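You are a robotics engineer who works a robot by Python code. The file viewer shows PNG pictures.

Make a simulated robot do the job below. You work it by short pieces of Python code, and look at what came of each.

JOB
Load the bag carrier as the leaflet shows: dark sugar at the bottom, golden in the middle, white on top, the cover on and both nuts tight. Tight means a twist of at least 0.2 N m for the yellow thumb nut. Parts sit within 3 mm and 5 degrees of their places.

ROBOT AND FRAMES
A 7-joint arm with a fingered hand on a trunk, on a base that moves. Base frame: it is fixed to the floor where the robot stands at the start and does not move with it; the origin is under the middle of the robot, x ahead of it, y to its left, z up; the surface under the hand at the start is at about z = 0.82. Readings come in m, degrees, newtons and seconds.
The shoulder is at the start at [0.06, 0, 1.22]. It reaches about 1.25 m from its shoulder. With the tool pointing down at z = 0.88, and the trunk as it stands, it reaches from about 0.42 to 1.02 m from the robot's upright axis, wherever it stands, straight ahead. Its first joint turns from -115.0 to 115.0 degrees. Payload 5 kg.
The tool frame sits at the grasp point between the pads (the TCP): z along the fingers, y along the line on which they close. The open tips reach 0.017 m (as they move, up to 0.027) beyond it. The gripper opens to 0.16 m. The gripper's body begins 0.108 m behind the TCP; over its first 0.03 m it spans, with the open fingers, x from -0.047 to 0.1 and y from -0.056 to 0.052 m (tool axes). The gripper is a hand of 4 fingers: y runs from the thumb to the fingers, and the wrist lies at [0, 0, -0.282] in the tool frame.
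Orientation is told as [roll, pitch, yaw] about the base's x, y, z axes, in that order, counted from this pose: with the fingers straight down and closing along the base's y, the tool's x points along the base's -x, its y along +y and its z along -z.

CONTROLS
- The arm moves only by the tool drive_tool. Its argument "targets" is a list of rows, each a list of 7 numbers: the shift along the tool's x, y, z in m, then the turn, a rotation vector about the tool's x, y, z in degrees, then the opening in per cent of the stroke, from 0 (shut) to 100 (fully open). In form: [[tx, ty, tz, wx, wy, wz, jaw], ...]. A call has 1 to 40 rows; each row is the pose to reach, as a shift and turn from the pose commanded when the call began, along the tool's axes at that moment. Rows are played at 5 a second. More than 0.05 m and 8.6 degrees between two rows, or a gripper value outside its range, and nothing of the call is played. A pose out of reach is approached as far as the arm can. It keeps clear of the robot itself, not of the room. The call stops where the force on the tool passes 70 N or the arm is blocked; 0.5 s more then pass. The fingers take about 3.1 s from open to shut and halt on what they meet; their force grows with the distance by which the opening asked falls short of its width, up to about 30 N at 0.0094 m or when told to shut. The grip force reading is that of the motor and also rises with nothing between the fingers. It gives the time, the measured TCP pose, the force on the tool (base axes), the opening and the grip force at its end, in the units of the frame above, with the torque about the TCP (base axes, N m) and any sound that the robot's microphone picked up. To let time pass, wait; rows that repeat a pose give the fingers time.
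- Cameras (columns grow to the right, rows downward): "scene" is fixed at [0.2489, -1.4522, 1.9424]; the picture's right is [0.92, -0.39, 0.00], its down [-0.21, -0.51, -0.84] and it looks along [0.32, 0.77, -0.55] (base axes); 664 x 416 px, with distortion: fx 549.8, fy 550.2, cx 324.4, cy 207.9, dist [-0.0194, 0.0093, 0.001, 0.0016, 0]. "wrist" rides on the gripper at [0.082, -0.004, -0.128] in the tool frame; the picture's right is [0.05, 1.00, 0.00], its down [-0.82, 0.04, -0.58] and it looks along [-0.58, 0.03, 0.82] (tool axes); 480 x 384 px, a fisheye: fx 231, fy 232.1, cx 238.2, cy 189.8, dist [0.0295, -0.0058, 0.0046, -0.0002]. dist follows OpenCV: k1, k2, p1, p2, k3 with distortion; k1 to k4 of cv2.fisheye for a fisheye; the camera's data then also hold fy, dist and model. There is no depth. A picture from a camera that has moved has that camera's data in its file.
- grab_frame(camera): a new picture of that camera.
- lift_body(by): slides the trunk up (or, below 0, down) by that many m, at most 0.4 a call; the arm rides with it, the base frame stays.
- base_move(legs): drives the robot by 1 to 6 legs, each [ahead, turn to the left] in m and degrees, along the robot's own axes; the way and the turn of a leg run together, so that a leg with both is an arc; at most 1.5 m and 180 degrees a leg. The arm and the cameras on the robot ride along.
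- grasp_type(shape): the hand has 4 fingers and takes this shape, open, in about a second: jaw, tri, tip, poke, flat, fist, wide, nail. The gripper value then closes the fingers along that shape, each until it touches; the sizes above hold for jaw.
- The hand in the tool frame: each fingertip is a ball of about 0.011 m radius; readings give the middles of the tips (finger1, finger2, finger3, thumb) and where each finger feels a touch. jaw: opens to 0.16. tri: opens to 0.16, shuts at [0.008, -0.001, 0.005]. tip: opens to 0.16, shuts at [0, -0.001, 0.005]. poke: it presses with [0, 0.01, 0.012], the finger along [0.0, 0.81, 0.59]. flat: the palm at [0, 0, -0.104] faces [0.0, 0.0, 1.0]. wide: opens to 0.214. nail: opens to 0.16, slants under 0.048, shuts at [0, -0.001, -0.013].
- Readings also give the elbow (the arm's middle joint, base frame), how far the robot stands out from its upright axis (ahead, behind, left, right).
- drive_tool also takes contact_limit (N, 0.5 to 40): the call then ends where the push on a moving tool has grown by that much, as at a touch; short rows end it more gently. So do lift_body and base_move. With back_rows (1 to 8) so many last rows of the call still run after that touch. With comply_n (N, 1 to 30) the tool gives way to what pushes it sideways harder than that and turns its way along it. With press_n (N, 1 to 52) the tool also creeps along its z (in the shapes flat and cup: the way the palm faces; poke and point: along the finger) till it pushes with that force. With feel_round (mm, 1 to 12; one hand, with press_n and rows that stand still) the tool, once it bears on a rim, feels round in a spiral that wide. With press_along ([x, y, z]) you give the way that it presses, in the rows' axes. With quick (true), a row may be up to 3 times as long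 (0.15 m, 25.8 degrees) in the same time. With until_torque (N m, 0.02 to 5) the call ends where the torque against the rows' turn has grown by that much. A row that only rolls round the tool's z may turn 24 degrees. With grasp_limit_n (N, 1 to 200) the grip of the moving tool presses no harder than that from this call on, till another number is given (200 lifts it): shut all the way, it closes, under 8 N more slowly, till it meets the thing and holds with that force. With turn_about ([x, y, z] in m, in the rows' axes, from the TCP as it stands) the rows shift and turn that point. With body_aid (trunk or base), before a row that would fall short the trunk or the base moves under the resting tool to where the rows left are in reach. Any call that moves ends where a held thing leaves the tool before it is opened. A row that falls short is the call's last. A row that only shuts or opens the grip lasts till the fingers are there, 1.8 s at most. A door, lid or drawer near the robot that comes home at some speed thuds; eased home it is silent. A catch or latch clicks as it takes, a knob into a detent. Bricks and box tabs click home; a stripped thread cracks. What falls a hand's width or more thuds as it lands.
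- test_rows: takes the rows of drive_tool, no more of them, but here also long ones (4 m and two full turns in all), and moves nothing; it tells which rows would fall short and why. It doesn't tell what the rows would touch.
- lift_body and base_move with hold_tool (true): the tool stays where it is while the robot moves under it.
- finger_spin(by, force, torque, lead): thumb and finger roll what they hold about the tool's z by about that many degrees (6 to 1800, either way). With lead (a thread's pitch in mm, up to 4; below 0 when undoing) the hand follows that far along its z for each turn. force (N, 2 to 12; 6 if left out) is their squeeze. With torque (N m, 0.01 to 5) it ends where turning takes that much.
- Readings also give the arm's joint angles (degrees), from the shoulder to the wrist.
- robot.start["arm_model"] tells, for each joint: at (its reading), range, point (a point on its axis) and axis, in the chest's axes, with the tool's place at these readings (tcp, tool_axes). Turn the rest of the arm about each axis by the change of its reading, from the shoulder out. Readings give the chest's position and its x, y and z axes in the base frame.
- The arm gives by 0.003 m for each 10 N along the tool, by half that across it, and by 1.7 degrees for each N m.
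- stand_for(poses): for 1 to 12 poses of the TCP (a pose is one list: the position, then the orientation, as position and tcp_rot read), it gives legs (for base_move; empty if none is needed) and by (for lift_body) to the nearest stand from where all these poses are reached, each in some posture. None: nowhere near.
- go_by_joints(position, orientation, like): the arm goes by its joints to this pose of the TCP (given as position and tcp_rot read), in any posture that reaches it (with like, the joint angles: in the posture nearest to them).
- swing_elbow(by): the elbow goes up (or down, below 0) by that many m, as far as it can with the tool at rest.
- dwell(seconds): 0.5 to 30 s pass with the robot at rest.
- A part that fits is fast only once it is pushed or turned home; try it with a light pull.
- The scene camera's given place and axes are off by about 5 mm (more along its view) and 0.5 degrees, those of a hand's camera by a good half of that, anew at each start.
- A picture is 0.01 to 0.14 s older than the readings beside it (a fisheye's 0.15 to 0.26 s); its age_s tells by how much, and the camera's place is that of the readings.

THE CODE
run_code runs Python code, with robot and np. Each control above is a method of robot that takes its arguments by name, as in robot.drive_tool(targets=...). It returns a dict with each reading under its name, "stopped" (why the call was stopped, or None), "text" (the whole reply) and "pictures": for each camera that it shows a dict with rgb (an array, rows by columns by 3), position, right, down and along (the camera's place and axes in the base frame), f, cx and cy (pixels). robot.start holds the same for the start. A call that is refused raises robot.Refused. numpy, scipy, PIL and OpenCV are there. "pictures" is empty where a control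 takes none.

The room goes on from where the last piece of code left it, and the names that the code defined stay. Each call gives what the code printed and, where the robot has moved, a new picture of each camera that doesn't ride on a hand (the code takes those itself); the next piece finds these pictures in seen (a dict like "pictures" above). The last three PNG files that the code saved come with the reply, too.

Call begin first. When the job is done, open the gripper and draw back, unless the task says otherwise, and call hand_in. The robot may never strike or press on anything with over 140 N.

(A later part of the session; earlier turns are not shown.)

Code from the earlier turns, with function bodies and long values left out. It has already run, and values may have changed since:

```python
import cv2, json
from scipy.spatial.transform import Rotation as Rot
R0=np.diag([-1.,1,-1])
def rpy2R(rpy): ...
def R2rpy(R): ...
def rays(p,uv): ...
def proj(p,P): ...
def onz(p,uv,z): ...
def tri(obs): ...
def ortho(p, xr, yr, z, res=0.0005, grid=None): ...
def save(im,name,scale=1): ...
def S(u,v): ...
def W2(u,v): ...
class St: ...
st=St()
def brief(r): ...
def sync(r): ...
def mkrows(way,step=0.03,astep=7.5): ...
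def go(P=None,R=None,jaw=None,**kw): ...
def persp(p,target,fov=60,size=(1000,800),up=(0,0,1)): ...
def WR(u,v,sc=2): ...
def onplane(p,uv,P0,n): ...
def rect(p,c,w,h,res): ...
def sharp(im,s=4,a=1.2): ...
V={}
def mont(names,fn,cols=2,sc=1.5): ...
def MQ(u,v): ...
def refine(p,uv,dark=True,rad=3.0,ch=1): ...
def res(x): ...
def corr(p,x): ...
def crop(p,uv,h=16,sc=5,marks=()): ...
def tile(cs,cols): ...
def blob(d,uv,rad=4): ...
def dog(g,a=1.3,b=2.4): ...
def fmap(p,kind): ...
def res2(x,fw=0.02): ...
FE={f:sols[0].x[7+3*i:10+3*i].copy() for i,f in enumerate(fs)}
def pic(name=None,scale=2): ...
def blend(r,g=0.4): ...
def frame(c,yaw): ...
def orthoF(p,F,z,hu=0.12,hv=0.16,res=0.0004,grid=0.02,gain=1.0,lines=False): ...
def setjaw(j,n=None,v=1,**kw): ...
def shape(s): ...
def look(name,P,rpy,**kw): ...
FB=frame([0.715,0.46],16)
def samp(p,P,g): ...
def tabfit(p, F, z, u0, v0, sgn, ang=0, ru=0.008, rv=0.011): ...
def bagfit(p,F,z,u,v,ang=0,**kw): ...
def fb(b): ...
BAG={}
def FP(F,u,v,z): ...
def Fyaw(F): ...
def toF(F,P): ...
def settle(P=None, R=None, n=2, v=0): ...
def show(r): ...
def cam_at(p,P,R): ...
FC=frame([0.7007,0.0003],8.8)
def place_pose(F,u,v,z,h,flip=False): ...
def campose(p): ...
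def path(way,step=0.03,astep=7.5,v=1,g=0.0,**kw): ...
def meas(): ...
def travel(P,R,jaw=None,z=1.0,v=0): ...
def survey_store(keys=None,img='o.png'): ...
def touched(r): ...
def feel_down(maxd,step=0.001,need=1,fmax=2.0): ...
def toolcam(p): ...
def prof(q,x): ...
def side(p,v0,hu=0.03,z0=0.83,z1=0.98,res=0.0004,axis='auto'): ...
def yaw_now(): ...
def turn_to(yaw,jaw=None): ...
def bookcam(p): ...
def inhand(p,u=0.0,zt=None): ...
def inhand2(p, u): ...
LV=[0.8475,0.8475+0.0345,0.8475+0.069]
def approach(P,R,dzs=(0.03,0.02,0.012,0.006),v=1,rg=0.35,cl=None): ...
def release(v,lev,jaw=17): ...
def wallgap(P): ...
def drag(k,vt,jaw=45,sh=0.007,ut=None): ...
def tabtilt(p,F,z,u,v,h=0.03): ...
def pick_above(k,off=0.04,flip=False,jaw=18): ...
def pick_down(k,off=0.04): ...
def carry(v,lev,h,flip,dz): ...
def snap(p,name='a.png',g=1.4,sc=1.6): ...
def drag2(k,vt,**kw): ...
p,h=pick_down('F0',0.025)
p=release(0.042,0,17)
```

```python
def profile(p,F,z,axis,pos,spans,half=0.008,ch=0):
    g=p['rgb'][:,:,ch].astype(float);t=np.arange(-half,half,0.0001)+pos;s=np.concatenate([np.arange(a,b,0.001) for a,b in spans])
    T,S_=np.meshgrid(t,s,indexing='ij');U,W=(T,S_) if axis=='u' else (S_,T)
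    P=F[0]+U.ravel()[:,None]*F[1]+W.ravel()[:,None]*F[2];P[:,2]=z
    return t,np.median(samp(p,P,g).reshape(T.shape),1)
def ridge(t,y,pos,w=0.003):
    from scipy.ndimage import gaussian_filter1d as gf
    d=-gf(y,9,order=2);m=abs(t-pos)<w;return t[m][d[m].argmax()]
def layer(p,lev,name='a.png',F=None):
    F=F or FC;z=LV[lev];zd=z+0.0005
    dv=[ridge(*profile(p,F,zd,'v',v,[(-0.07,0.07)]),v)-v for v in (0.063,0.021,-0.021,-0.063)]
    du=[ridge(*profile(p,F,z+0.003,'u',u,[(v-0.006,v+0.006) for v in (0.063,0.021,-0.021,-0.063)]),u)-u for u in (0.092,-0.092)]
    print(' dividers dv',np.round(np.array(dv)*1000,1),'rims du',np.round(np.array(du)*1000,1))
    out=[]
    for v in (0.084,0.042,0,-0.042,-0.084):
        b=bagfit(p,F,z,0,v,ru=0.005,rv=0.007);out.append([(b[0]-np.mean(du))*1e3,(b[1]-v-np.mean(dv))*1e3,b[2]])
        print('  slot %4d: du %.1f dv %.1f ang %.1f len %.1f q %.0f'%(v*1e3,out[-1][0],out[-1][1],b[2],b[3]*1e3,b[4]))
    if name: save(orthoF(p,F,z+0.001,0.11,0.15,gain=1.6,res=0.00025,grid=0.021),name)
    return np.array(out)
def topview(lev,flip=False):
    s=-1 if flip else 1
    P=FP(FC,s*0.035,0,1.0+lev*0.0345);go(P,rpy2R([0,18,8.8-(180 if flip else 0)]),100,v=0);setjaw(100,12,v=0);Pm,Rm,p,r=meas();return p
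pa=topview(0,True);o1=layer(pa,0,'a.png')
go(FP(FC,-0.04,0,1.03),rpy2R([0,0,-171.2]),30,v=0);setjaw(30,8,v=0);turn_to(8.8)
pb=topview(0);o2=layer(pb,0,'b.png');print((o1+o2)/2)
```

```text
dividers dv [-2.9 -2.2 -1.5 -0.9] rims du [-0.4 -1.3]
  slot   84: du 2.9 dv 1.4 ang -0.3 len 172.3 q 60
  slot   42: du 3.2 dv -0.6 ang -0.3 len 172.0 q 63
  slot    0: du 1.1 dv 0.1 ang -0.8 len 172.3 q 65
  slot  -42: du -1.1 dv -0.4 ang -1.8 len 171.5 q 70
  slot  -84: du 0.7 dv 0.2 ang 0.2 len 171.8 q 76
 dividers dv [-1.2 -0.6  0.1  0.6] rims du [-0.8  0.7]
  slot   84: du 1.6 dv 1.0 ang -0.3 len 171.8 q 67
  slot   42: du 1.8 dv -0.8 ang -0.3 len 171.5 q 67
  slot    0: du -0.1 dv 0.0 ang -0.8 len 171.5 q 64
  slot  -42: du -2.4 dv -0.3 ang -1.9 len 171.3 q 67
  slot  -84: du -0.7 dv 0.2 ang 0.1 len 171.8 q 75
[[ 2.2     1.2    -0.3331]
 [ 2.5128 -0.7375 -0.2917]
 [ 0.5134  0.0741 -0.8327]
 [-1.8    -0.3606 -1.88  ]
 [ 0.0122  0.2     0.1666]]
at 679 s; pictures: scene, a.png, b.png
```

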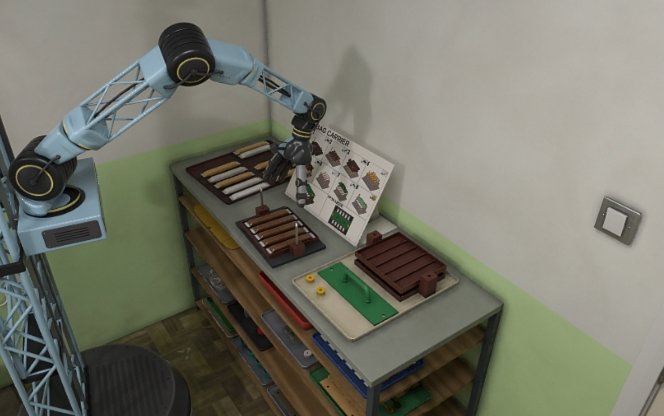

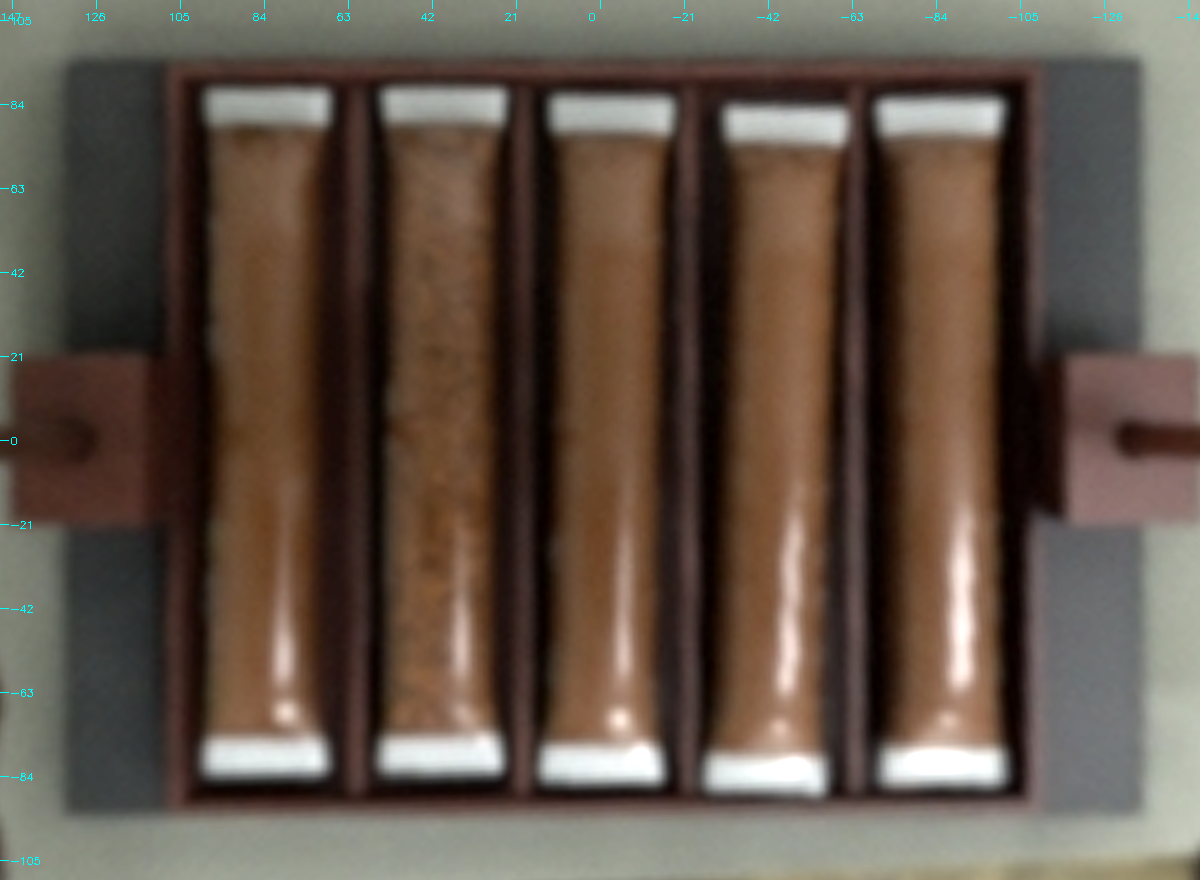

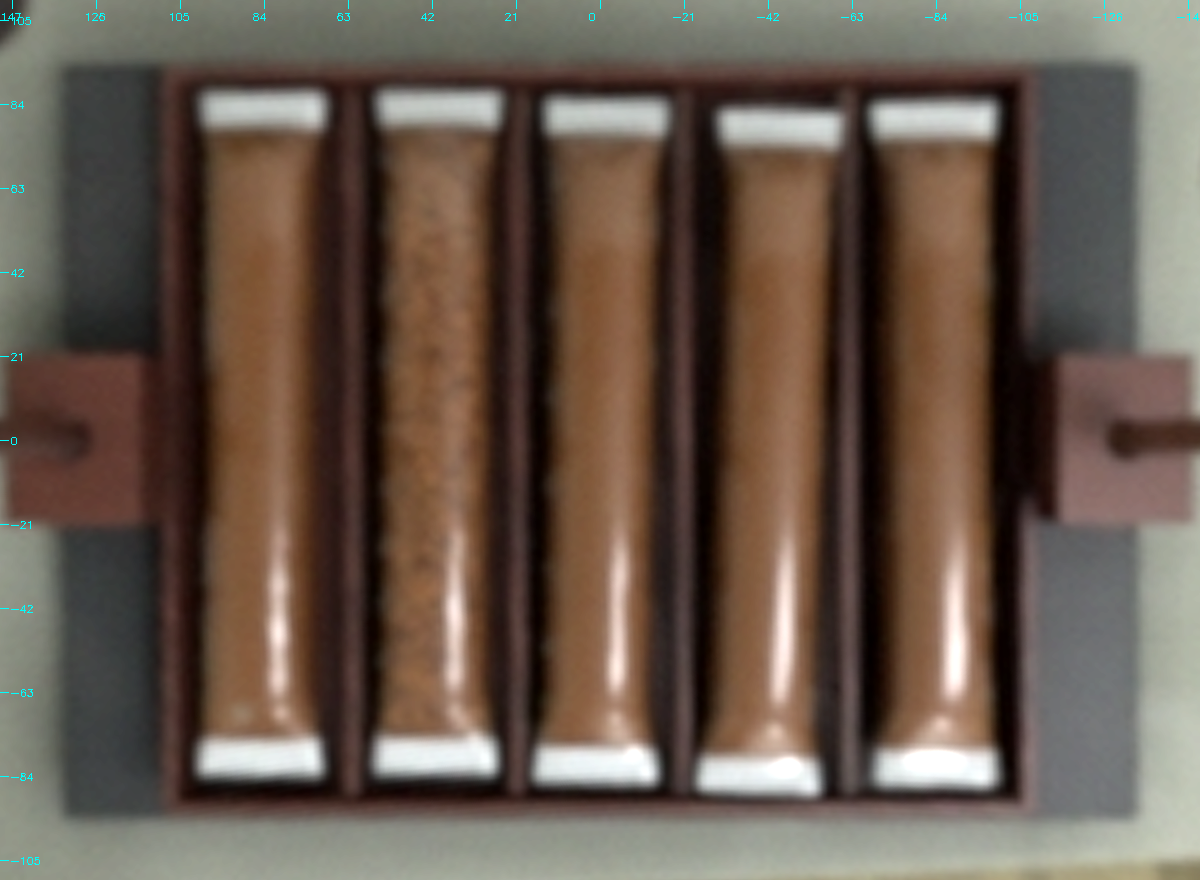

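```python
def plot(curves,name,w=600,h=220):
    ims=[]
    for title,cs in curves:
        im=np.full((h,w,3),255,np.uint8);t0,t1=cs[0][0][0],cs[0][0][-1];ym=max(c[1].max() for c in cs)*1.05
        for x in np.arange(np.ceil(t0*500)/500,t1,0.002):
            X=int((x-t0)/(t1-t0)*w);cv2.line(im,(X,0),(X,h),(220,220,220),1);cv2.putText(im,'%d'%round(x*1000),(X-8,h-4),0,0.35,(0,0,0),1)
        for (t,y),col in zip(cs,[(255,0,0),(0,0,255),(0,150,0),(0,0,0)]):
            cv2.polylines(im,[np.stack([(t-t0)/(t1-t0)*w,h-y/ym*h],1).astype(np.int32)],False,col,1)
        cv2.putText(im,title,(5,14),0,0.5,(0,0,0),1);ims.append(im)
    save(tile(ims,2),name)
print(toF(FC,pa['position']),toF(FC,pb['position']))
cur=[]
for u in (0.092,-0.092): cur.append(('rim u %g'%u,[profile(p,FC,0.851,'u',u,[(-0.1,0.1)],0.012) for p in (pa,pb)]))
for u in (0.02,-0.02): cur.append(('lug u %g'%u,[profile(p,FC,0.866,'u',u,[(-0.136,-0.113)],0.012) for p in (pa,pb)]))
for v in (0.106,-0.106): cur.append(('rim v %g'%v,[profile(p,FC,0.851,'v',v,[(-0.08,-0.04),(0.04,0.08)],0.012) for p in (pa,pb)]))
for v in (0.063,-0.063): cur.append(('div v %g'%v,[profile(p,FC,0.848,'v',v,[(-0.07,0.07)],0.012) for p in (pa,pb,V['c6'],V['c7'])]))
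plot(cur,'a.png')
```

```text
[0.0059 0.0008 1.1543] [-0.0048 -0.0023  1.1536]
at 679 s; pictures: a.png
```

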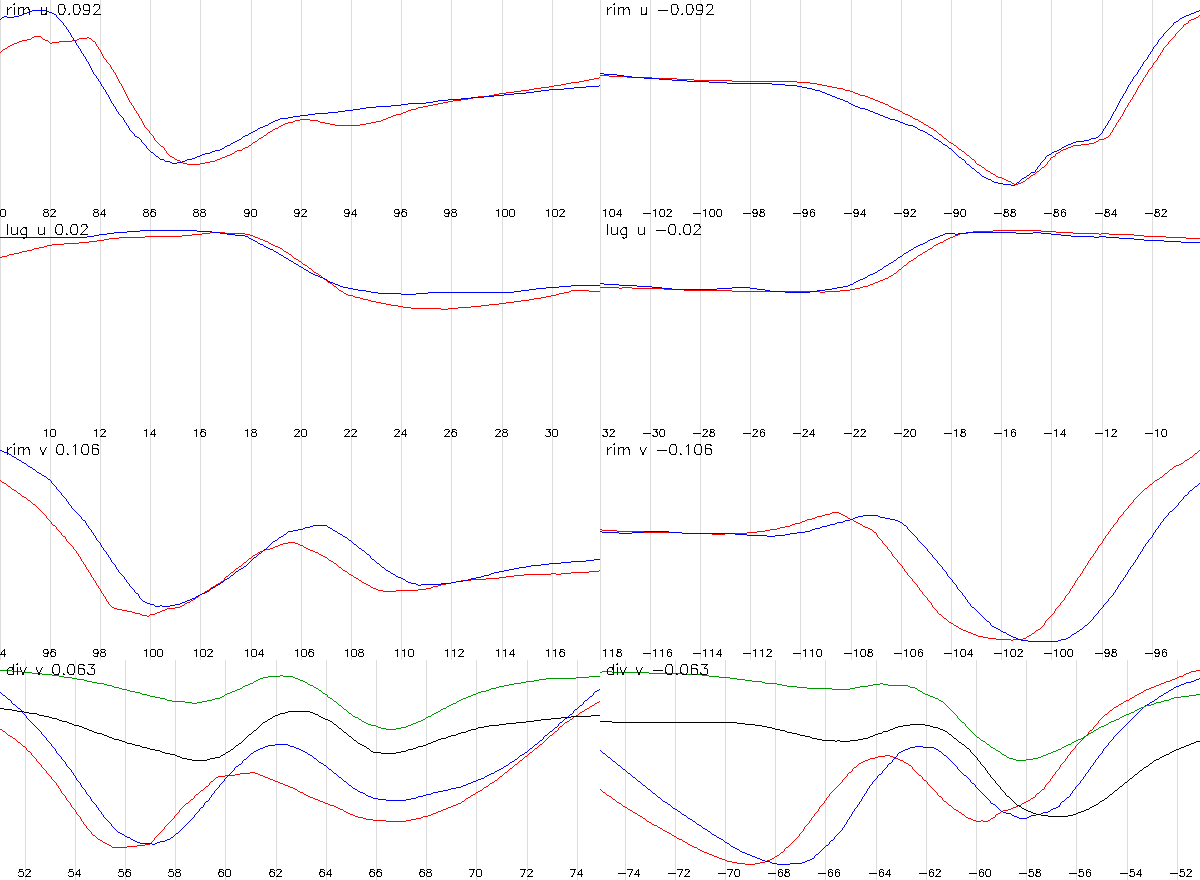

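```python
from scipy.ndimage import gaussian_filter1d as gf
PITCH=0.0417
def profileg(p,g,F,z,axis,pos,spans,half=0.008):
    t=np.arange(-half,half,0.0001)+pos;s=np.concatenate([np.arange(a,b,0.001) for a,b in spans])
    T,S_=np.meshgrid(t,s,indexing='ij');U,W=(T,S_) if axis=='u' else (S_,T)
    P=F[0]+U.ravel()[:,None]*F[1]+W.ravel()[:,None]*F[2];P[:,2]=z
    return t,np.mean(samp(p,P,g).reshape(T.shape),1)
def edge(t,y,pos,sgn,w=0.004):
    d=gf(y,8,order=1)*sgn;m=abs(t-pos)<w;return t[m][d[m].argmax()]
def trayref(p,lev,F=None):
    F=F or FC;z=LV[lev];f=p['rgb'].astype(float);g=f[:,:,0]-f[:,:,1]
    us=[]
    for vv in (0.124,-0.124):
        e=[edge(*profileg(p,g,F,z+0.0185,'u',u,[(vv-0.011,vv+0.011)]),u,-np.sign(u)) for u in (0.02,-0.02)];us.append(np.mean(e))
    dv=[ridge(*profile(p,F,z+0.0005,'v',v,[(-0.07,0.07)]),v)-v for v in np.array([1.5,0.5,-0.5,-1.5])*PITCH]
    return np.array(us),np.array(dv)
def layer(p,lev,name='a.png',F=None):
    F=F or FC;z=LV[lev];us,dv=trayref(p,lev,F)
    print(' dividers dv',np.round(dv*1000,1),'lugs u',np.round(us*1000,1))
    out=[]
    for v in np.array([2,1,0,-1,-2])*PITCH:
        b=bagfit(p,F,z,0,v,ru=0.005,rv=0.007);u0=us.mean()+(us[0]-us[1])*v/0.248
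        out.append([(b[0]-u0)*1e3,(b[1]-v-np.mean(dv))*1e3,b[2]])
        print('  slot %4d: du %.1f dv %.1f ang %.1f len %.1f q %.0f'%(v*1e3,out[-1][0],out[-1][1],b[2],b[3]*1e3,b[4]))
    if name: save(orthoF(p,F,z+0.001,0.11,0.15,gain=1.5,res=0.0003,grid=0.02),name)
    return np.array(out)
o=(layer(pa,0,None)+layer(pb,0,None))/2;print(o)
def nudge(slot,lev,cur,want,flip=False,jaw=45,sh=0.0085,roll=-3.5,uoff=0.0):
    # cur, want: du, dv (mm), angle (deg) of the bag in its slot
    s=-1 if flip else 1;y0=8.8-(180 if flip else 0);ft=np.array([0,jaw*0.0008+0.010,0.006])
    def pose(c,dz):
        R=rpy2R([roll,0,y0+c[2]]);T=FP(FC,c[0]/1e3+uoff,slot*PITCH+c[1]/1e3+s*sh,LV[lev]+0.0195+dz);return T-R@ft,R
    cur=np.array(cur,float);want=np.array(want,float);back=np.zeros(3);back[:2]=-(want-cur)[:2]/np.linalg.norm((want-cur)[:2])*2
    P,R=pose(cur+back,0.006)
    travel([P[0],P[1],1.0+lev*0.02],R,jaw,z=1.0+lev*0.02);setjaw(jaw,10,v=0)
    approach(P,R,(0.09,0.04,0.02,0.008,0.002),v=0,cl=4)
    go(*pose(cur,0.005),v=0)
    r=feel_down(0.009,need=1,fmax=1.2);go(st.P-[0,0,0.0006],v=0);r=robot.dwell(seconds=0.5);show(r)
    dz=st.P[2]-pose(cur,0)[0][2];b0=bagfit(bookcam(pic()),FC,LV[lev],0,slot*PITCH,ru=0.005,rv=0.006)
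    P,R=pose(want,dz);r=go(P,R,step=0.0007,astep=0.4,v=0,contact_limit=6);r=robot.dwell(seconds=0.5);show(r)
    p=pic();b1=bagfit(bookcam(p),FC,LV[lev],0,slot*PITCH,ru=0.005,rv=0.006);print('  before',fb(b0),'after',fb(b1))
    go([st.P[0],st.P[1],1.0+lev*0.02],step=0.012,v=0)
    return p
p=nudge(1,0,o[1],[0,o[1][1],o[1][2]]);snap(p,'b.png')
p=nudge(-1,0,o[3],[0,o[3][1],-0.6],jaw=70,roll=-2.5)
pb=topview(0);o2=layer(pb,0,'a.png')
```

```text
dividers dv [-2.6 -2.  -1.6 -1.3] lugs u [0.3 0.5]
  slot   83: du 1.6 dv 2.0 ang -0.2 len 172.2 q 60
  slot   41: du 2.0 dv -0.4 ang -0.3 len 172.0 q 63
  slot    0: du -0.2 dv 0.1 ang -0.8 len 172.3 q 65
  slot  -41: du -2.5 dv -0.6 ang -1.8 len 171.5 q 70
  slot  -83: du -0.6 dv -0.5 ang 0.2 len 171.8 q 76
 dividers dv [-0.8 -0.5 -0.1  0.2] lugs u [-0.1 -0.1]
  slot   83: du 1.6 dv 1.7 ang -0.3 len 171.8 q 67
  slot   41: du 1.9 dv -0.6 ang -0.3 len 171.5 q 67
  slot    0: du -0.0 dv 0.0 ang -0.8 len 171.5 q 64
  slot  -41: du -2.4 dv -0.6 ang -1.9 len 171.3 q 67
  slot  -83: du -0.6 dv -0.4 ang 0.2 len 171.8 q 75
[[ 1.6133  1.8375 -0.2498]
 [ 1.9129 -0.475  -0.2917]
 [-0.0991  0.0866 -0.8327]
 [-2.4251 -0.5981 -1.88  ]
 [-0.6248 -0.475   0.2083]]
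   [0.702, 0.005, 0.877] w 0.0722 f 0.0 F [0.15, 0.65, 3.01] touch [[0.031, 0.0438, 0.0161], [-0.0001, 0.0415, 0.0153], [-0.0305, 0.0443, 0.0175], None] 
   [0.7003, 0.0046, 0.8767] w 0.0727 f 0.1 F [0.33, 0.3, 0.8] touch [None, [0.0005, 0.0412, 0.0141], None, None] 
  before u 1.9 v 40.0 ang -0.5 len 171.5 q 60 after u 1.0 v 39.0 ang -0.3 len 172.5 q 65
   [0.7116, -0.098, 0.8779] w 0.1136 f 0.0 F [0.21, 0.02, 2.54] touch [[0.0298, 0.0628, 0.0158], [0.0001, 0.0636, 0.0152], [-0.0301, 0.0629, 0.0147], None] 
   [0.7139, -0.0984, 0.8756] w 0.1107 f 0.1 F [-0.25, -0.09, -0.03] touch None 
  before u -1.9 v -42.7 ang -1.8 len 171.3 q 60 after u -0.4 v -45.2 ang -1.2 len 172.2 q 66
 dividers dv [-1.5 -1.5 -1.4 -1. ] lugs u [-0.8 -0.7]
  slot   83: du 1.5 dv 1.7 ang -0.2 len 172.0 q 73
  slot   41: du 0.6 dv -2.4 ang -0.2 len 172.2 q 72
  slot    0: du -0.0 dv -0.3 ang -0.7 len 172.3 q 75
  slot  -41: du -2.1 dv -3.3 ang -1.6 len 171.8 q 74
  slot  -83: du -0.7 dv -0.9 ang 0.2 len 172.3 q 82
at 728 s; pictures: scene, b.png, a.png
```

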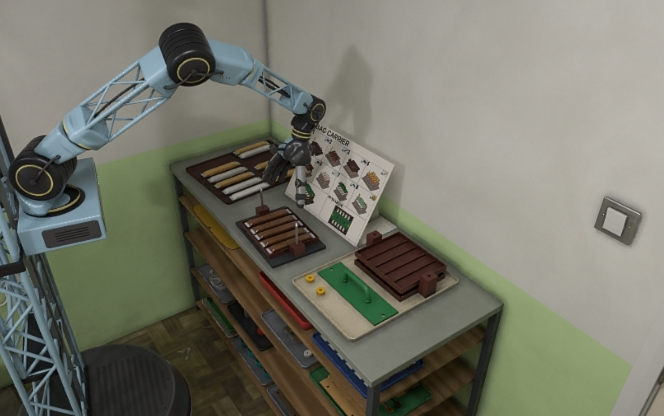

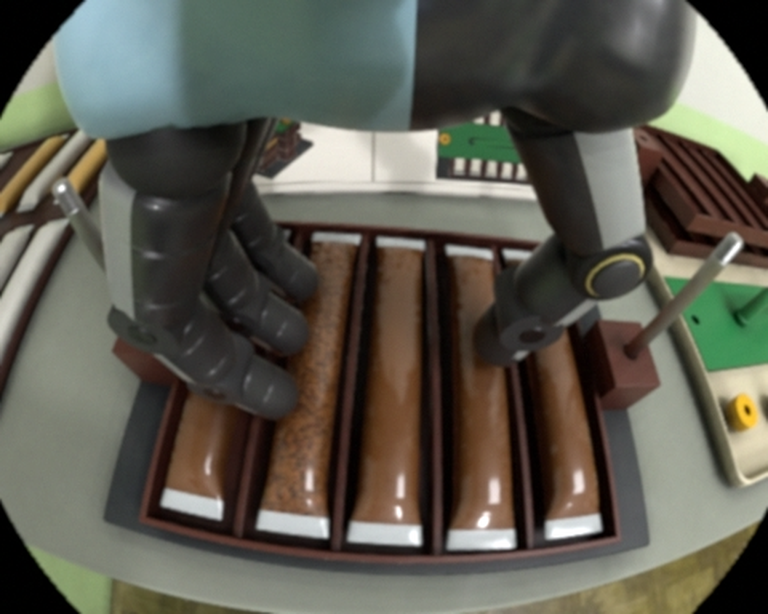

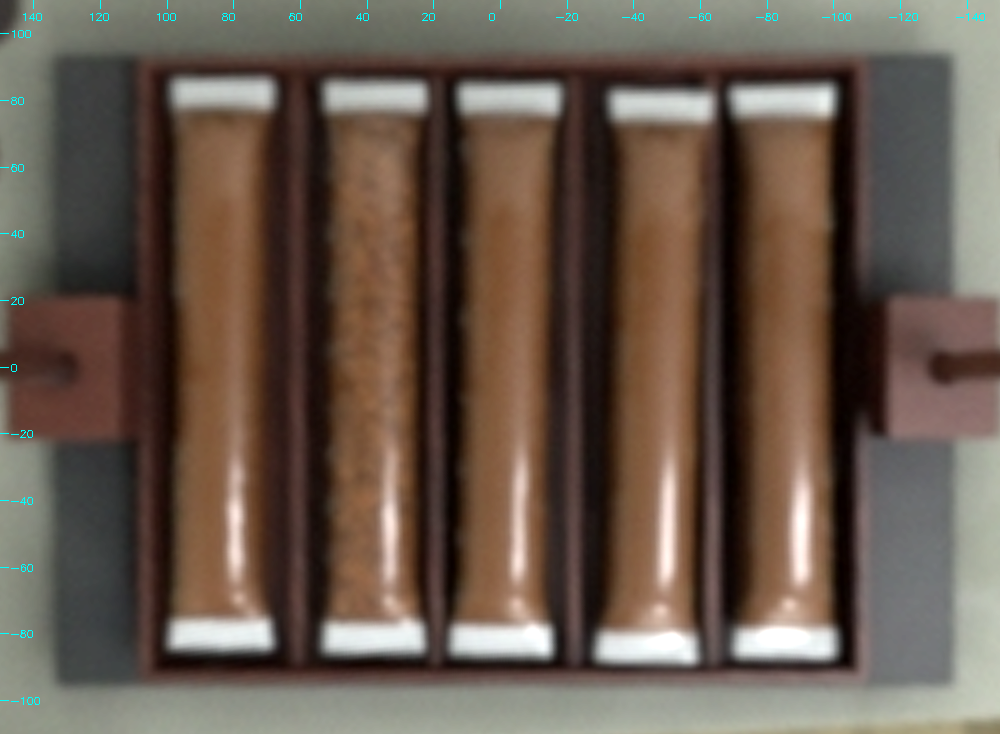

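```python
def relmeas(p,lev,slot,known):
    # offsets of one bag, taken against the seams of the other bags in the same picture
    q=bookcam(p);A=[];B=[];me=None
    for i,sl in enumerate([2,1,0,-1,-2]):
        if known[i] is None or np.isnan(known[i][0]): continue
        k=known[i];a=np.radians(k[2])
        E=[np.array([k[0]/1e3+s*0.0858*np.cos(a),sl*PITCH+k[1]/1e3+s*0.0858*np.sin(a)]) for s in(-1,1)]
        M=[tabfit(q,FC,LV[lev],e[0],e[1],s,k[2],ru=0.006,rv=0.006) for e,s in zip(E,(-1,1))]
        if sl==slot: me=[m[0] for m in M];qq=min(m[1] for m in M)
        elif abs(sl-slot)<=2:
            for e,m,s in zip(E,M,(-1,1)):
                if m[1]>25 and np.abs(m[0]-e).max()<0.004: A.append(s);B.append(m[0]-e)
    A=np.array(A);B=np.array(B);c=[np.median(B[A==s],0) if (A==s).any() else np.median(B,0) for s in(-1,1)]
    a,b=me[0]-c[0],me[1]-c[1];m=(a+b)/2;d=b-a
    return np.array([m[0]*1e3,(m[1]-slot*PITCH)*1e3,np.degrees(np.arctan2(d[1],d[0]))]),qq,(int((A<0).sum()),int((A>0).sum()))
def vnudge(slot,lev,known,flip=False,off=0.02,jaw=8):
    i=2-slot;cur=known[i].copy();s=1 if flip else -1;y0=8.8-(180 if flip else 0)
    def pose(c,z):
        R=rpy2R([0,0,y0+c[2]]);a=np.radians(c[2])
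        return FP(FC,c[0]/1e3+s*off*np.cos(a),slot*PITCH+c[1]/1e3+s*off*np.sin(a),z)+R[:,1]*0.0006,R
    P,R=pose(cur,LV[lev]+0.0245);zt=1.0+lev*0.01
    if abs(y0-yaw_now())>60:
        go(FP(FC,-0.04,0,1.04),rpy2R([0,0,yaw_now()]),jaw,v=0);setjaw(jaw,10,v=0);turn_to(y0,jaw)
    travel([P[0],P[1],zt],R,jaw,z=zt);setjaw(jaw,16 if st.last['grip_width']>0.03 else 3,v=0)
    approach(P,R,(0.06,0.03,0.015,0.006,0.002),v=0,cl=4)
    for k in range(10):
        go(st.P-[0,0,0.0008],v=0);r=robot.dwell(seconds=0.5);t=touched(r)
        if (3 in t and len(t)>=3) or r['mean force'][2]>2.5: break
    show(r)
    for it in range(5):
        p=pic();e,qq,n=relmeas(p,lev,slot,known);print('   now',e.round(1),'q %.0f'%qq,n,touched(r),r['mean force'][2])
        if np.hypot(e[0],e[1])<0.6 and abs(e[2])<0.8 or qq<15 or it==4: break
        ctr=FP(FC,e[0]/1e3,slot*PITCH+e[1]/1e3,st.P[2]);Rz=Rot.from_euler('z',-e[2]*0.7,degrees=True).as_matrix()
        P=ctr+Rz@(st.P-ctr)-0.85*(e[0]*FC[1]+e[1]*FC[2])/1e3
        go(P,Rz@st.R,step=0.0008,astep=0.4,v=0,contact_limit=6);r=robot.dwell(seconds=0.5)
        if len(touched(r))<2 and r['mean force'][2]<1.5: go(st.P-[0,0,0.0006],v=0);r=robot.dwell(seconds=0.5)
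    go(st.P+[0,0,0.01],step=0.003,v=0);p2=pic();e,qq,n=relmeas(p2,lev,slot,known);print('   left at',e.round(1));known[i]=e
    go([st.P[0],st.P[1],zt],step=0.015,v=0)
    return p
known=o2.copy();known[:,1]+=0.3
p=vnudge(-1,0,known);snap(p,'b.png')
```

```text
[0.6849, -0.0466, 0.8683] w 0.0108 f 0.0 F [-0.22, 0.66, 3.29] touch [[0.0298, 0.0117, 0.0152], [0.0001, 0.0109, 0.0142], [-0.03, 0.0107, 0.0143], [0.0002, -0.0121, 0.013]] 
   now [-2.1 -3.  -1.2] q 82 (3, 2) [0, 1, 2, 3] 3.29
   now [-0.5 -1.9 -0.8] q 72 (3, 2) [0, 1, 3] 1.61
   now [-0.5  1.  -0.4] q 71 (3, 2) [0, 1, 2, 3] 3.5
   now [ 0.3  0.8 -0.5] q 77 (3, 2) [0, 2, 3] 2.56
   now [-0.3 -0.5  0.1] q 69 (3, 2) [0, 1, 2, 3] 3.0
   left at [-0.4 -1.4  0.8]
at 758 s; pictures: scene, b.png
```

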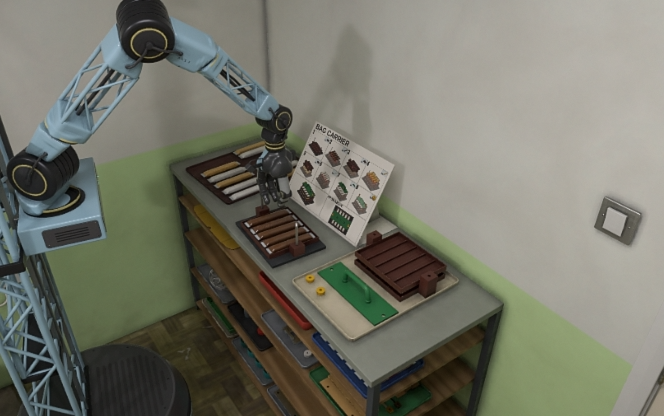

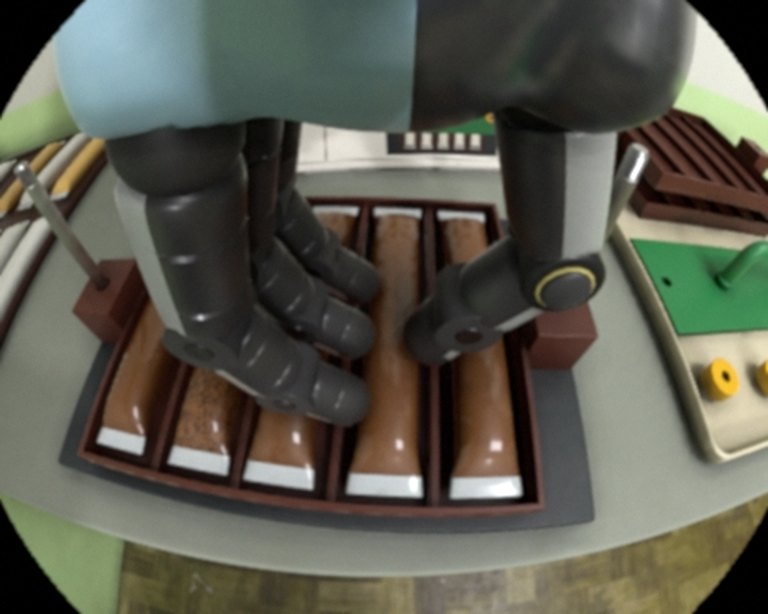

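```python
p=vnudge(1,0,known,flip=True,off=0.02)
p=vnudge(2,0,known,flip=True,off=0.04)
pa=topview(0,True);o1=layer(pa,0,'a.png')
```

```text
[0.7146, 0.0406, 0.8677] w 0.0128 f 0.0 F [0.64, 0.37, 2.54] touch [[0.0301, 0.0104, 0.0148], [0.0007, 0.0105, 0.0146], [-0.0298, 0.0111, 0.0135], [0.0001, -0.0117, 0.0124]] 
   now [ 0.4 -1.9 -0.1] q 57 (2, 3) [0, 1, 2, 3] 2.54
   now [ 0.3 -0.9  0. ] q 63 (2, 3) [0, 1, 2, 3] 3.5
   now [-0.8 -0.4 -0.2] q 62 (2, 3) [0, 1, 3] 2.64
   now [-0.8 -0.2 -0.3] q 62 (2, 3) [0, 1, 2, 3] 2.98
   now [ 0.4  0.7 -0. ] q 64 (2, 3) [0, 1, 2, 3] 2.04
   left at [ 0.4  0.5 -0. ]
   [0.7296, 0.0903, 0.8703] w 0.0127 f 0.0 F [-0.98, -0.07, 3.14] touch [None, None, None, [-0.0015, -0.021, 0.0187]] 
   now [ 1.5  1.3 -0. ] q 39 (1, 2) [3] 3.14
   now [ 1.4  1.2 -0.1] q 39 (1, 2) [3] 4.02
   now [ 1.   1.1 -0. ] q 45 (1, 2) [3] 1.39
   now [ 1.   1.  -0.1] q 43 (1, 2) [3] 1.64
   now [ 0.1  0.1 -0.4] q 46 (1, 2) [3] 0.68
   left at [ 0.1 -0.4 -0.7]
 dividers dv [-1.5 -1.7 -0.9 -0.7] lugs u [-0.9 -0.4]
  slot   83: du 0.4 dv -0.6 ang -1.0 len 171.8 q 62
  slot   41: du 0.3 dv 0.3 ang -0.1 len 171.8 q 67
  slot    0: du -0.1 dv 0.1 ang -0.8 len 171.8 q 72
  slot  -41: du -0.5 dv -1.0 ang 0.8 len 171.5 q 81
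  slot  -83: du -0.8 dv -0.3 ang 0.3 len 171.5 q 86
at 829 s; pictures: scene, a.png
```

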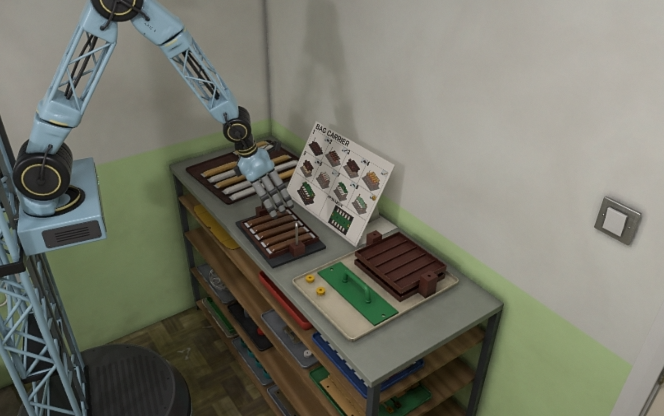

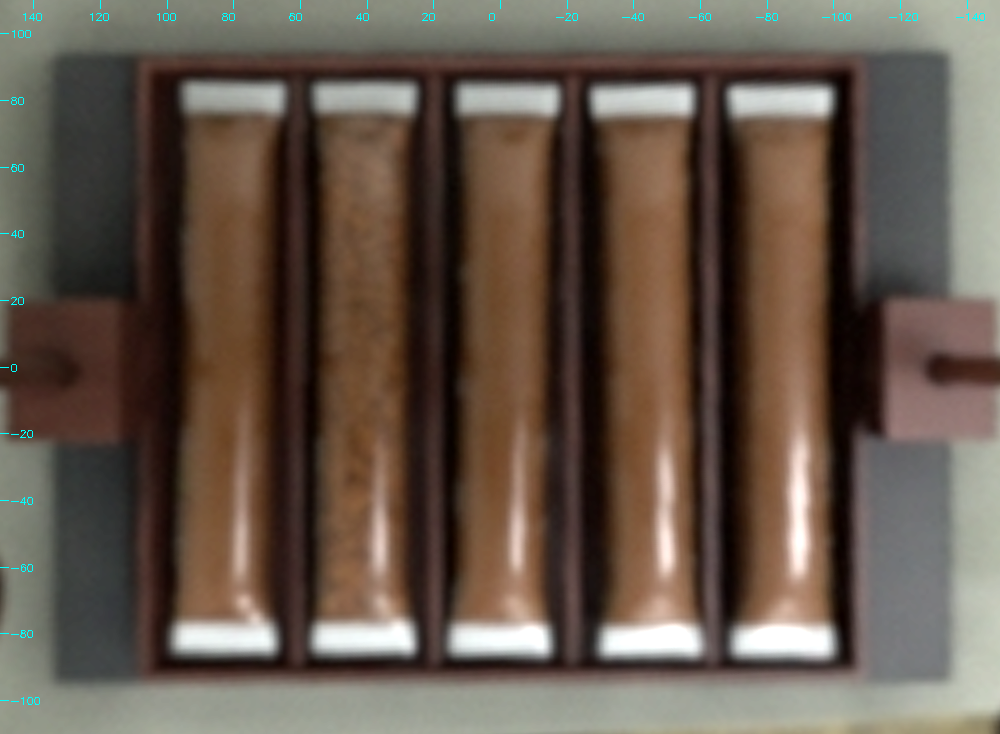

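```python
FC=frame(FP(FC,-0.0003,-0.001,0),8.8);print(FC[0])
go(FP(FC,-0.05,0,1.05),rpy2R([0,0,-171.2]),60,v=0);turn_to(8.8)
go([0.56,-0.03,1.06],v=0)
print(robot.stand_for(poses=[[0.984,-0.319,0.865,0,0,-77.2],[0.984,-0.319,1.0,0,0,-77.2],[0.7,0,0.87,0,0,-81]])['text'])
r=robot.base_move(legs=[[0.12,0]]);print(r['text']);sync(r)
pb=topview(0);o2=layer(pb,0,None)
go(st.P+[0.005,0.005,0.005],v=0);pb=topview(0);o2=layer(pb,0,None)
```

```text
[ 0.7006 -0.0007  0.    ]
legs: [[0.225, 0.0]]
by: 0.0
time_s: 838.7
position: [0.6775, -0.0318, 1.0602]
tcp_rot: [0.0, 0.0, 8.5]
wrist_force: [0.5, 0.4, -0.2]
wrist_torque: [0.01, -0.04, 0.02]
grip_width: 0.096
finger_force: 0.0
shape: jaw
fingertips: [[0.0295, 0.0581, 0.0064], [-0.0002, 0.057, 0.0067], [-0.0291, 0.0577, 0.0056], [-0.0003, -0.0605, 0.0037]]
joint angles: [36.5, 22.1, 38.4, 125.9, -22.0, 38.5, -81.5]
elbow: [0.3671, -0.1093, 1.6754]
trunk travel left (down, up): [-0.583, 0.407]
robot x, y, heading: [0.1172, 0.0016, -0.2]
stands out: [0.625, 0.31, 0.35, 0.35]
chest position: [0.1179, -0.0003, 1.2281]
chest axes: [[1.0, -0.0043, 0.0002], [0.0043, 1.0, 0.0], [-0.0002, 0.0, 1.0]]
 dividers dv [1.3 1.3 1.8 1.7] lugs u [-0.5 -0.6]
  slot   83: du 0.4 dv -0.6 ang -1.1 len 171.8 q 68
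  slot   41: du 0.2 dv 0.2 ang -0.2 len 172.0 q 71
  slot    0: du -0.2 dv -0.1 ang -0.9 len 171.8 q 67
  slot  -41: du -0.7 dv -1.3 ang 0.7 len 171.8 q 71
  slot  -83: du -0.8 dv -0.5 ang 0.2 len 171.5 q 78
 dividers dv [0.9 1.1 1.2 1.6] lugs u [-1.2 -1.1]
  slot   83: du 0.6 dv -0.7 ang -1.0 len 172.0 q 67
  slot   41: du 0.4 dv -0.1 ang -0.2 len 172.0 q 65
  slot    0: du -0.1 dv -0.2 ang -1.0 len 171.8 q 68
  slot  -41: du -0.5 dv -1.3 ang 0.8 len 171.5 q 69
  slot  -83: du -0.6 dv -0.6 ang 0.1 len 171.8 q 75
at 847 s; pictures: scene
```

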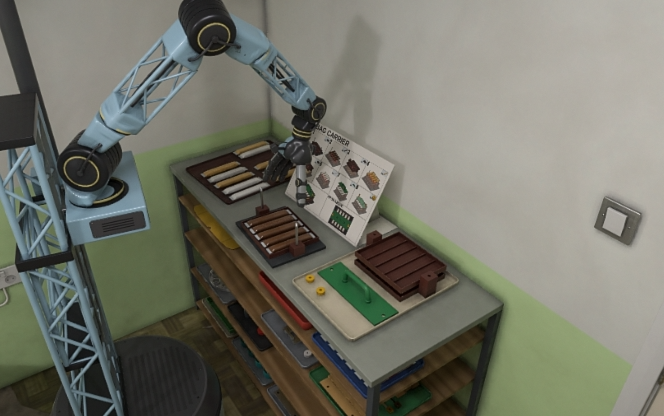

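```python
FC=frame(FP(FC,-0.0003,0.0003,0),8.8)
FS=frame((FE['th1']+FE['th2'])/2,12.75);print(FS[0])
go([0.76,-0.25,1.05],rpy2R([0,0,-30]),100,v=0)
rows,_,_,_=mkrows([(FP(FS,0,0,1.03),rpy2R([0,0,-77.25]),100),(FP(FS,0,0,0.86),None,None)],0.05,8)
print(robot.test_rows(targets=rows)['text'])
r=go([0.84,-0.33,1.03],rpy2R([0,0,-77.25]),100,v=0)
r=shape('wide');print(r['grip_width'],r['fingertips'])
for j in (94,87,80):
    r=setjaw(j,4,v=0);print(j,r['grip_width'],r['fingertips'])
r=setjaw(100,5,v=0);print(r['joint angles'],r['elbow'])
snap(pic())
```

```text
[ 0.9842 -0.3194  0.    ]
every row is in reach
fingertips at the last pose, as now bent (base frame): [[1.066, -0.27, 0.853], [1.073, -0.3, 0.853], [1.079, -0.329, 0.854], [0.894, -0.34, 0.855]]
0.2115 [[0.0294, 0.1183, -0.0106], [0.0005, 0.1183, -0.0112], [-0.0304, 0.118, -0.0107], [0.0006, -0.1179, -0.0146]]
94 0.1972 [[0.0297, 0.1103, -0.0073], [0.0, 0.1106, -0.0073], [-0.0298, 0.1112, -0.0081], [-0.0005, -0.1136, -0.0095]]
87 0.1877 [[0.0299, 0.1023, -0.0024], [0.0004, 0.103, -0.0021], [-0.0304, 0.104, -0.0014], [-0.0005, -0.1056, -0.0041]]
80 0.1714 [[0.0297, 0.0964, 0.0037], [-0.0002, 0.0961, 0.0033], [-0.0293, 0.0963, 0.0039], [0.0006, -0.0985, 0.0009]]
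[33.8, 41.5, 11.3, 89.2, -9.6, 50.3, -32.3] [0.4801, -0.1977, 1.5745]
at 859 s; pictures: scene, a.png
```

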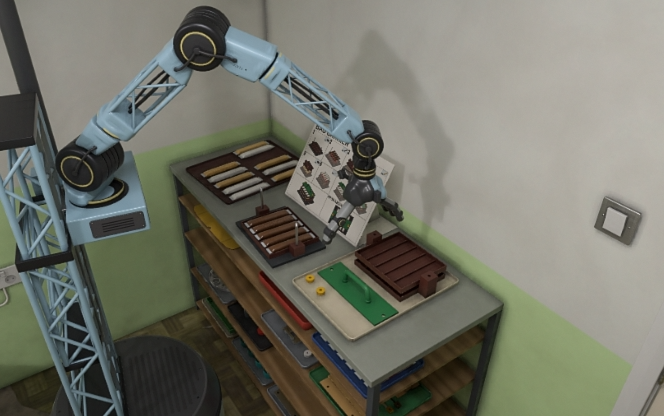

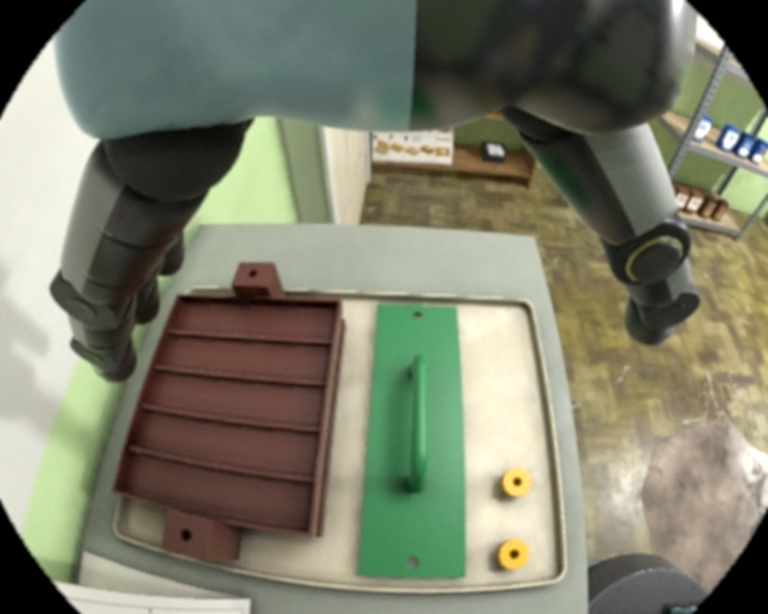

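```python
setjaw(96,3,v=0)
Rs=rpy2R([0,0,-77.25])
r=go(FP(FS,-0.04,0,1.0),Rs,v=0);r=go(FP(FS,0,0,1.0),Rs,v=0,contact_limit=4,step=0.005);show(r)
p=approach(FP(FS,0,0,0.92),Rs,(0.07,0.04,0.02,0),v=1,cl=4);ps1=p
snap(p)
save(orthoF(bookcam(p),FS,0.878,0.13,0.17,gain=1.5,res=0.0003,grid=0.02),'b.png')
for v in (0.124,-0.124):
    q=bookcam(p);uv,s=blob(fmap(p,'th'),proj(q,FP(FS,0,v,0.893))[0],5)
    print(v,s,None if uv is None else toF(FS,onz(q,[uv],0.893)[0]))
```

```text
[0.9865, -0.32, 1.0005] w 0.206 f 0.1 F [-0.6, -0.2, 0.3] touch None 
  err [1.2 0.1 0.6] [0.18 0.06 0.07]
  err [ 0.8  0.1 -0.4] [0.16 0.01 0.08]
  err [-0.6 -0.1  0.5] [ 0.16 -0.03  0.06]
  err [-1.7  0.  -1.8] [ 0.16 -0.03  0.04]
0.124 0 None
-0.124 21.127721935813963 [ 0.0014 -0.1255  0.893 ]
at 871 s; pictures: scene, a.png, b.png
```

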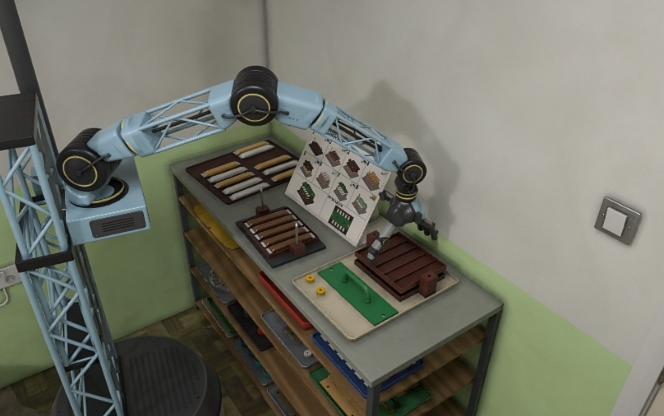

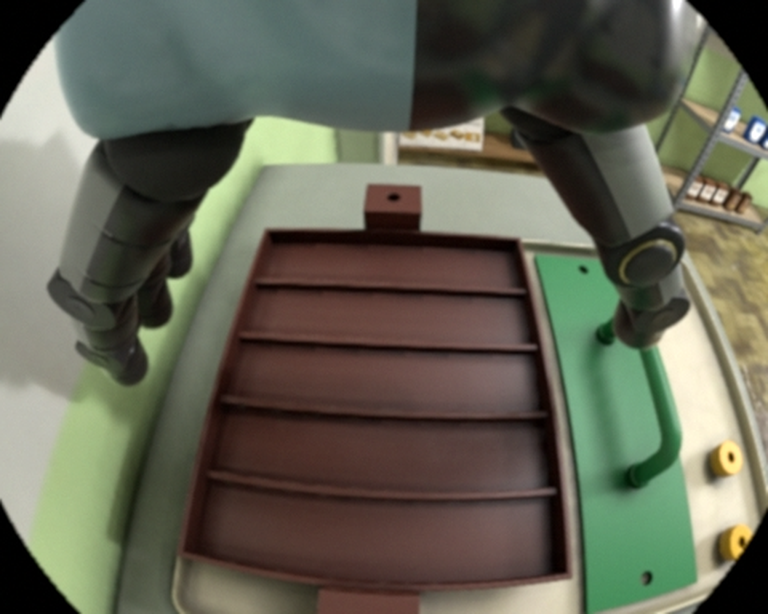

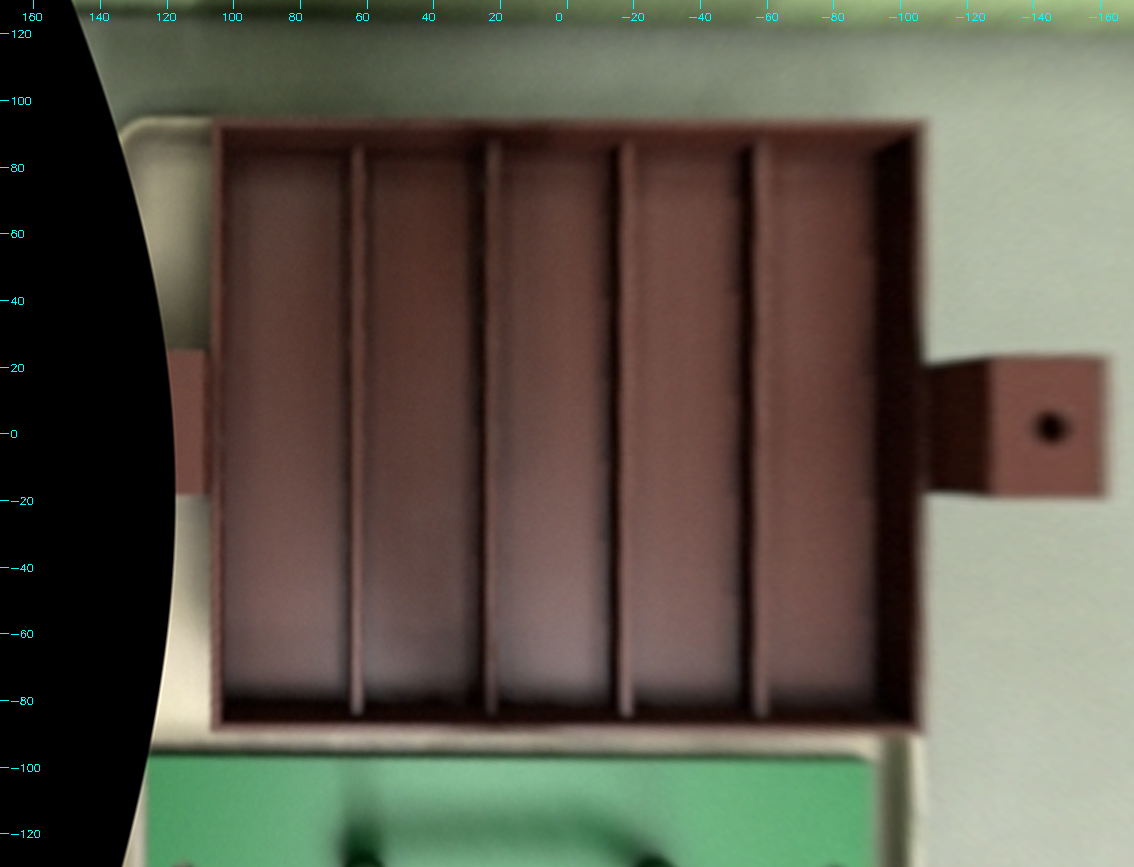

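```python
PITCH=0.0419
Rs=rpy2R([0,0,12.4-90]);P=FP(FS,0.0028,-0.0018,0.8645)
go(P+[0,0,0.035],Rs,v=0)
r=go(P,Rs,step=0.003,contact_limit=4,v=0);show(r)
if not r['stopped']:
    r=setjaw(70,14,v=0,grasp_limit_n=8);show(r);print(r['fingertips'])
    r=setjaw(70,6,v=0,grasp_limit_n=24);show(r);print(r['fingertips'],r['wrist_torque'])
p=pic();snap(p)
```

```text
[0.9863, -0.3201, 0.8645] w 0.206 f 0.0 F [0.3, 0.9, 0.7] touch None 
   [0.9873, -0.3209, 0.8649] w 0.1875 f 8.3 F [-0.01, 0.34, 1.09] touch [[0.0306, 0.0899, -0.0111], [0.0004, 0.0905, -0.0108], [-0.0297, 0.0916, -0.0104], [0.0002, -0.0943, -0.0122]] 
[[0.03, 0.1025, -0.0014], [-0.0002, 0.1027, -0.0011], [-0.0299, 0.1019, -0.0012], [0.0009, -0.1081, -0.0059]]
   [0.9872, -0.3209, 0.8654] w 0.1862 f 23.8 F [-0.8, -0.06, 1.68] touch [[0.0299, 0.0911, -0.0104], [-0.0007, 0.0908, -0.0089], [-0.0294, 0.0911, -0.0097], [-0.0002, -0.095, -0.0096]] 
[[0.0292, 0.1012, 0.0003], [0.0004, 0.1001, -0.0002], [-0.0296, 0.1024, 0.0], [0.0003, -0.1059, -0.0049]] [0.04, -0.02, 0.0]
at 879 s; pictures: scene, a.png
```

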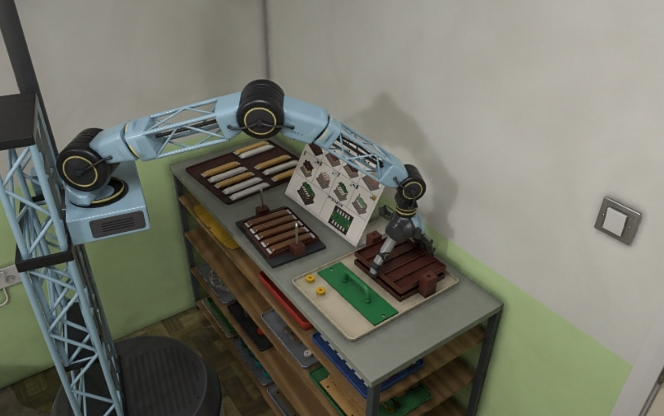

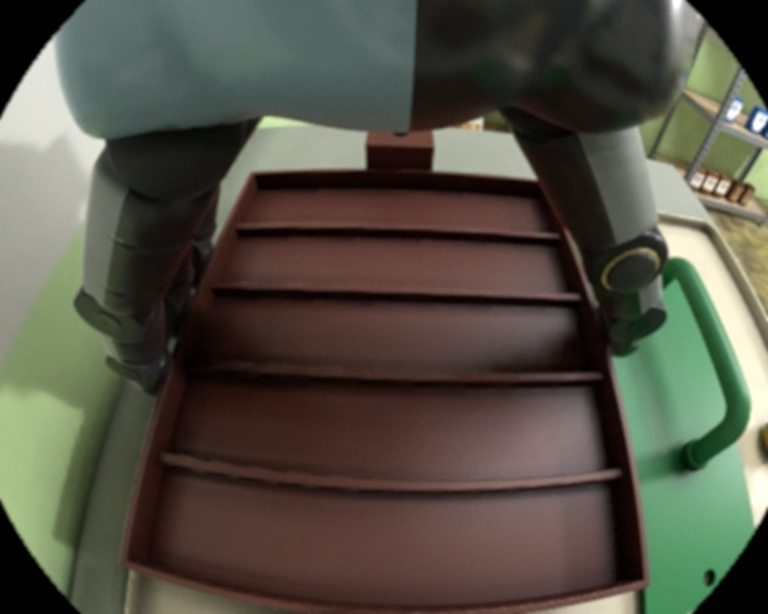

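```python
p_g=p
r=go(st.P+[0,0,0.012],step=0.002,v=0);r=robot.dwell(seconds=1.5);show(r);print(r['wrist_torque'])
r=go(st.P+[0,0,0.03],step=0.005,v=0);r=robot.dwell(seconds=2);show(r);print(r['wrist_torque'])
p=pic()
def ecc(p0,p1,box):
    a=cv2.cvtColor(p0['rgb'],cv2.COLOR_RGB2GRAY).astype(np.float32);b=cv2.cvtColor(p1['rgb'],cv2.COLOR_RGB2GRAY).astype(np.float32)
    u0,v0,u1,v1=box;m=cv2.matchTemplate(b[v0-6:v1+6,u0-6:u1+6],a[v0:v1,u0:u1],cv2.TM_CCOEFF_NORMED);j,i=np.unravel_index(m.argmax(),m.shape)
    f=lambda a,b,c:0.5*(a-c)/(a-2*b+c)
    if 0<i<12 and 0<j<12: return np.round([i-6+f(*m[j,i-1:i+2]),j-6+f(*m[j-1:j+2,i]),m.max()],2)
    return i-6,j-6
snap(p)
FH=frame([0,0],90)   # tray axes in the hand's own frame (hand at yaw 0): u = tool y, v = tool x
def handcam(p): return cam_at(p,[0,0,0],R0)
save(np.hstack([orthoF(handcam(q),FH,0.0105,0.12,0.15,gain=1.6,res=0.0004,grid=0.02) for q in (p_g,p)]),'b.png')
```

```text
[0.986, -0.3217, 0.8762] w 0.1862 f 24.0 F [-0.14, -0.04, -2.08] touch [[0.03, 0.0906, -0.0093], [-0.0005, 0.0914, -0.0099], [-0.03, 0.0905, -0.0104], [0.0, -0.0954, -0.0095]] 
[-0.01, -0.01, 0.0]
   [0.9878, -0.3204, 0.9065] w 0.1863 f 23.9 F [-0.08, -0.05, -2.48] touch [[0.0302, 0.0914, -0.0095], [0.0005, 0.091, -0.0099], [-0.0301, 0.0905, -0.0106], [0.0001, -0.0949, -0.0097]] 
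[-0.02, -0.01, -0.01]
at 886 s; pictures: scene, a.png, b.png
```

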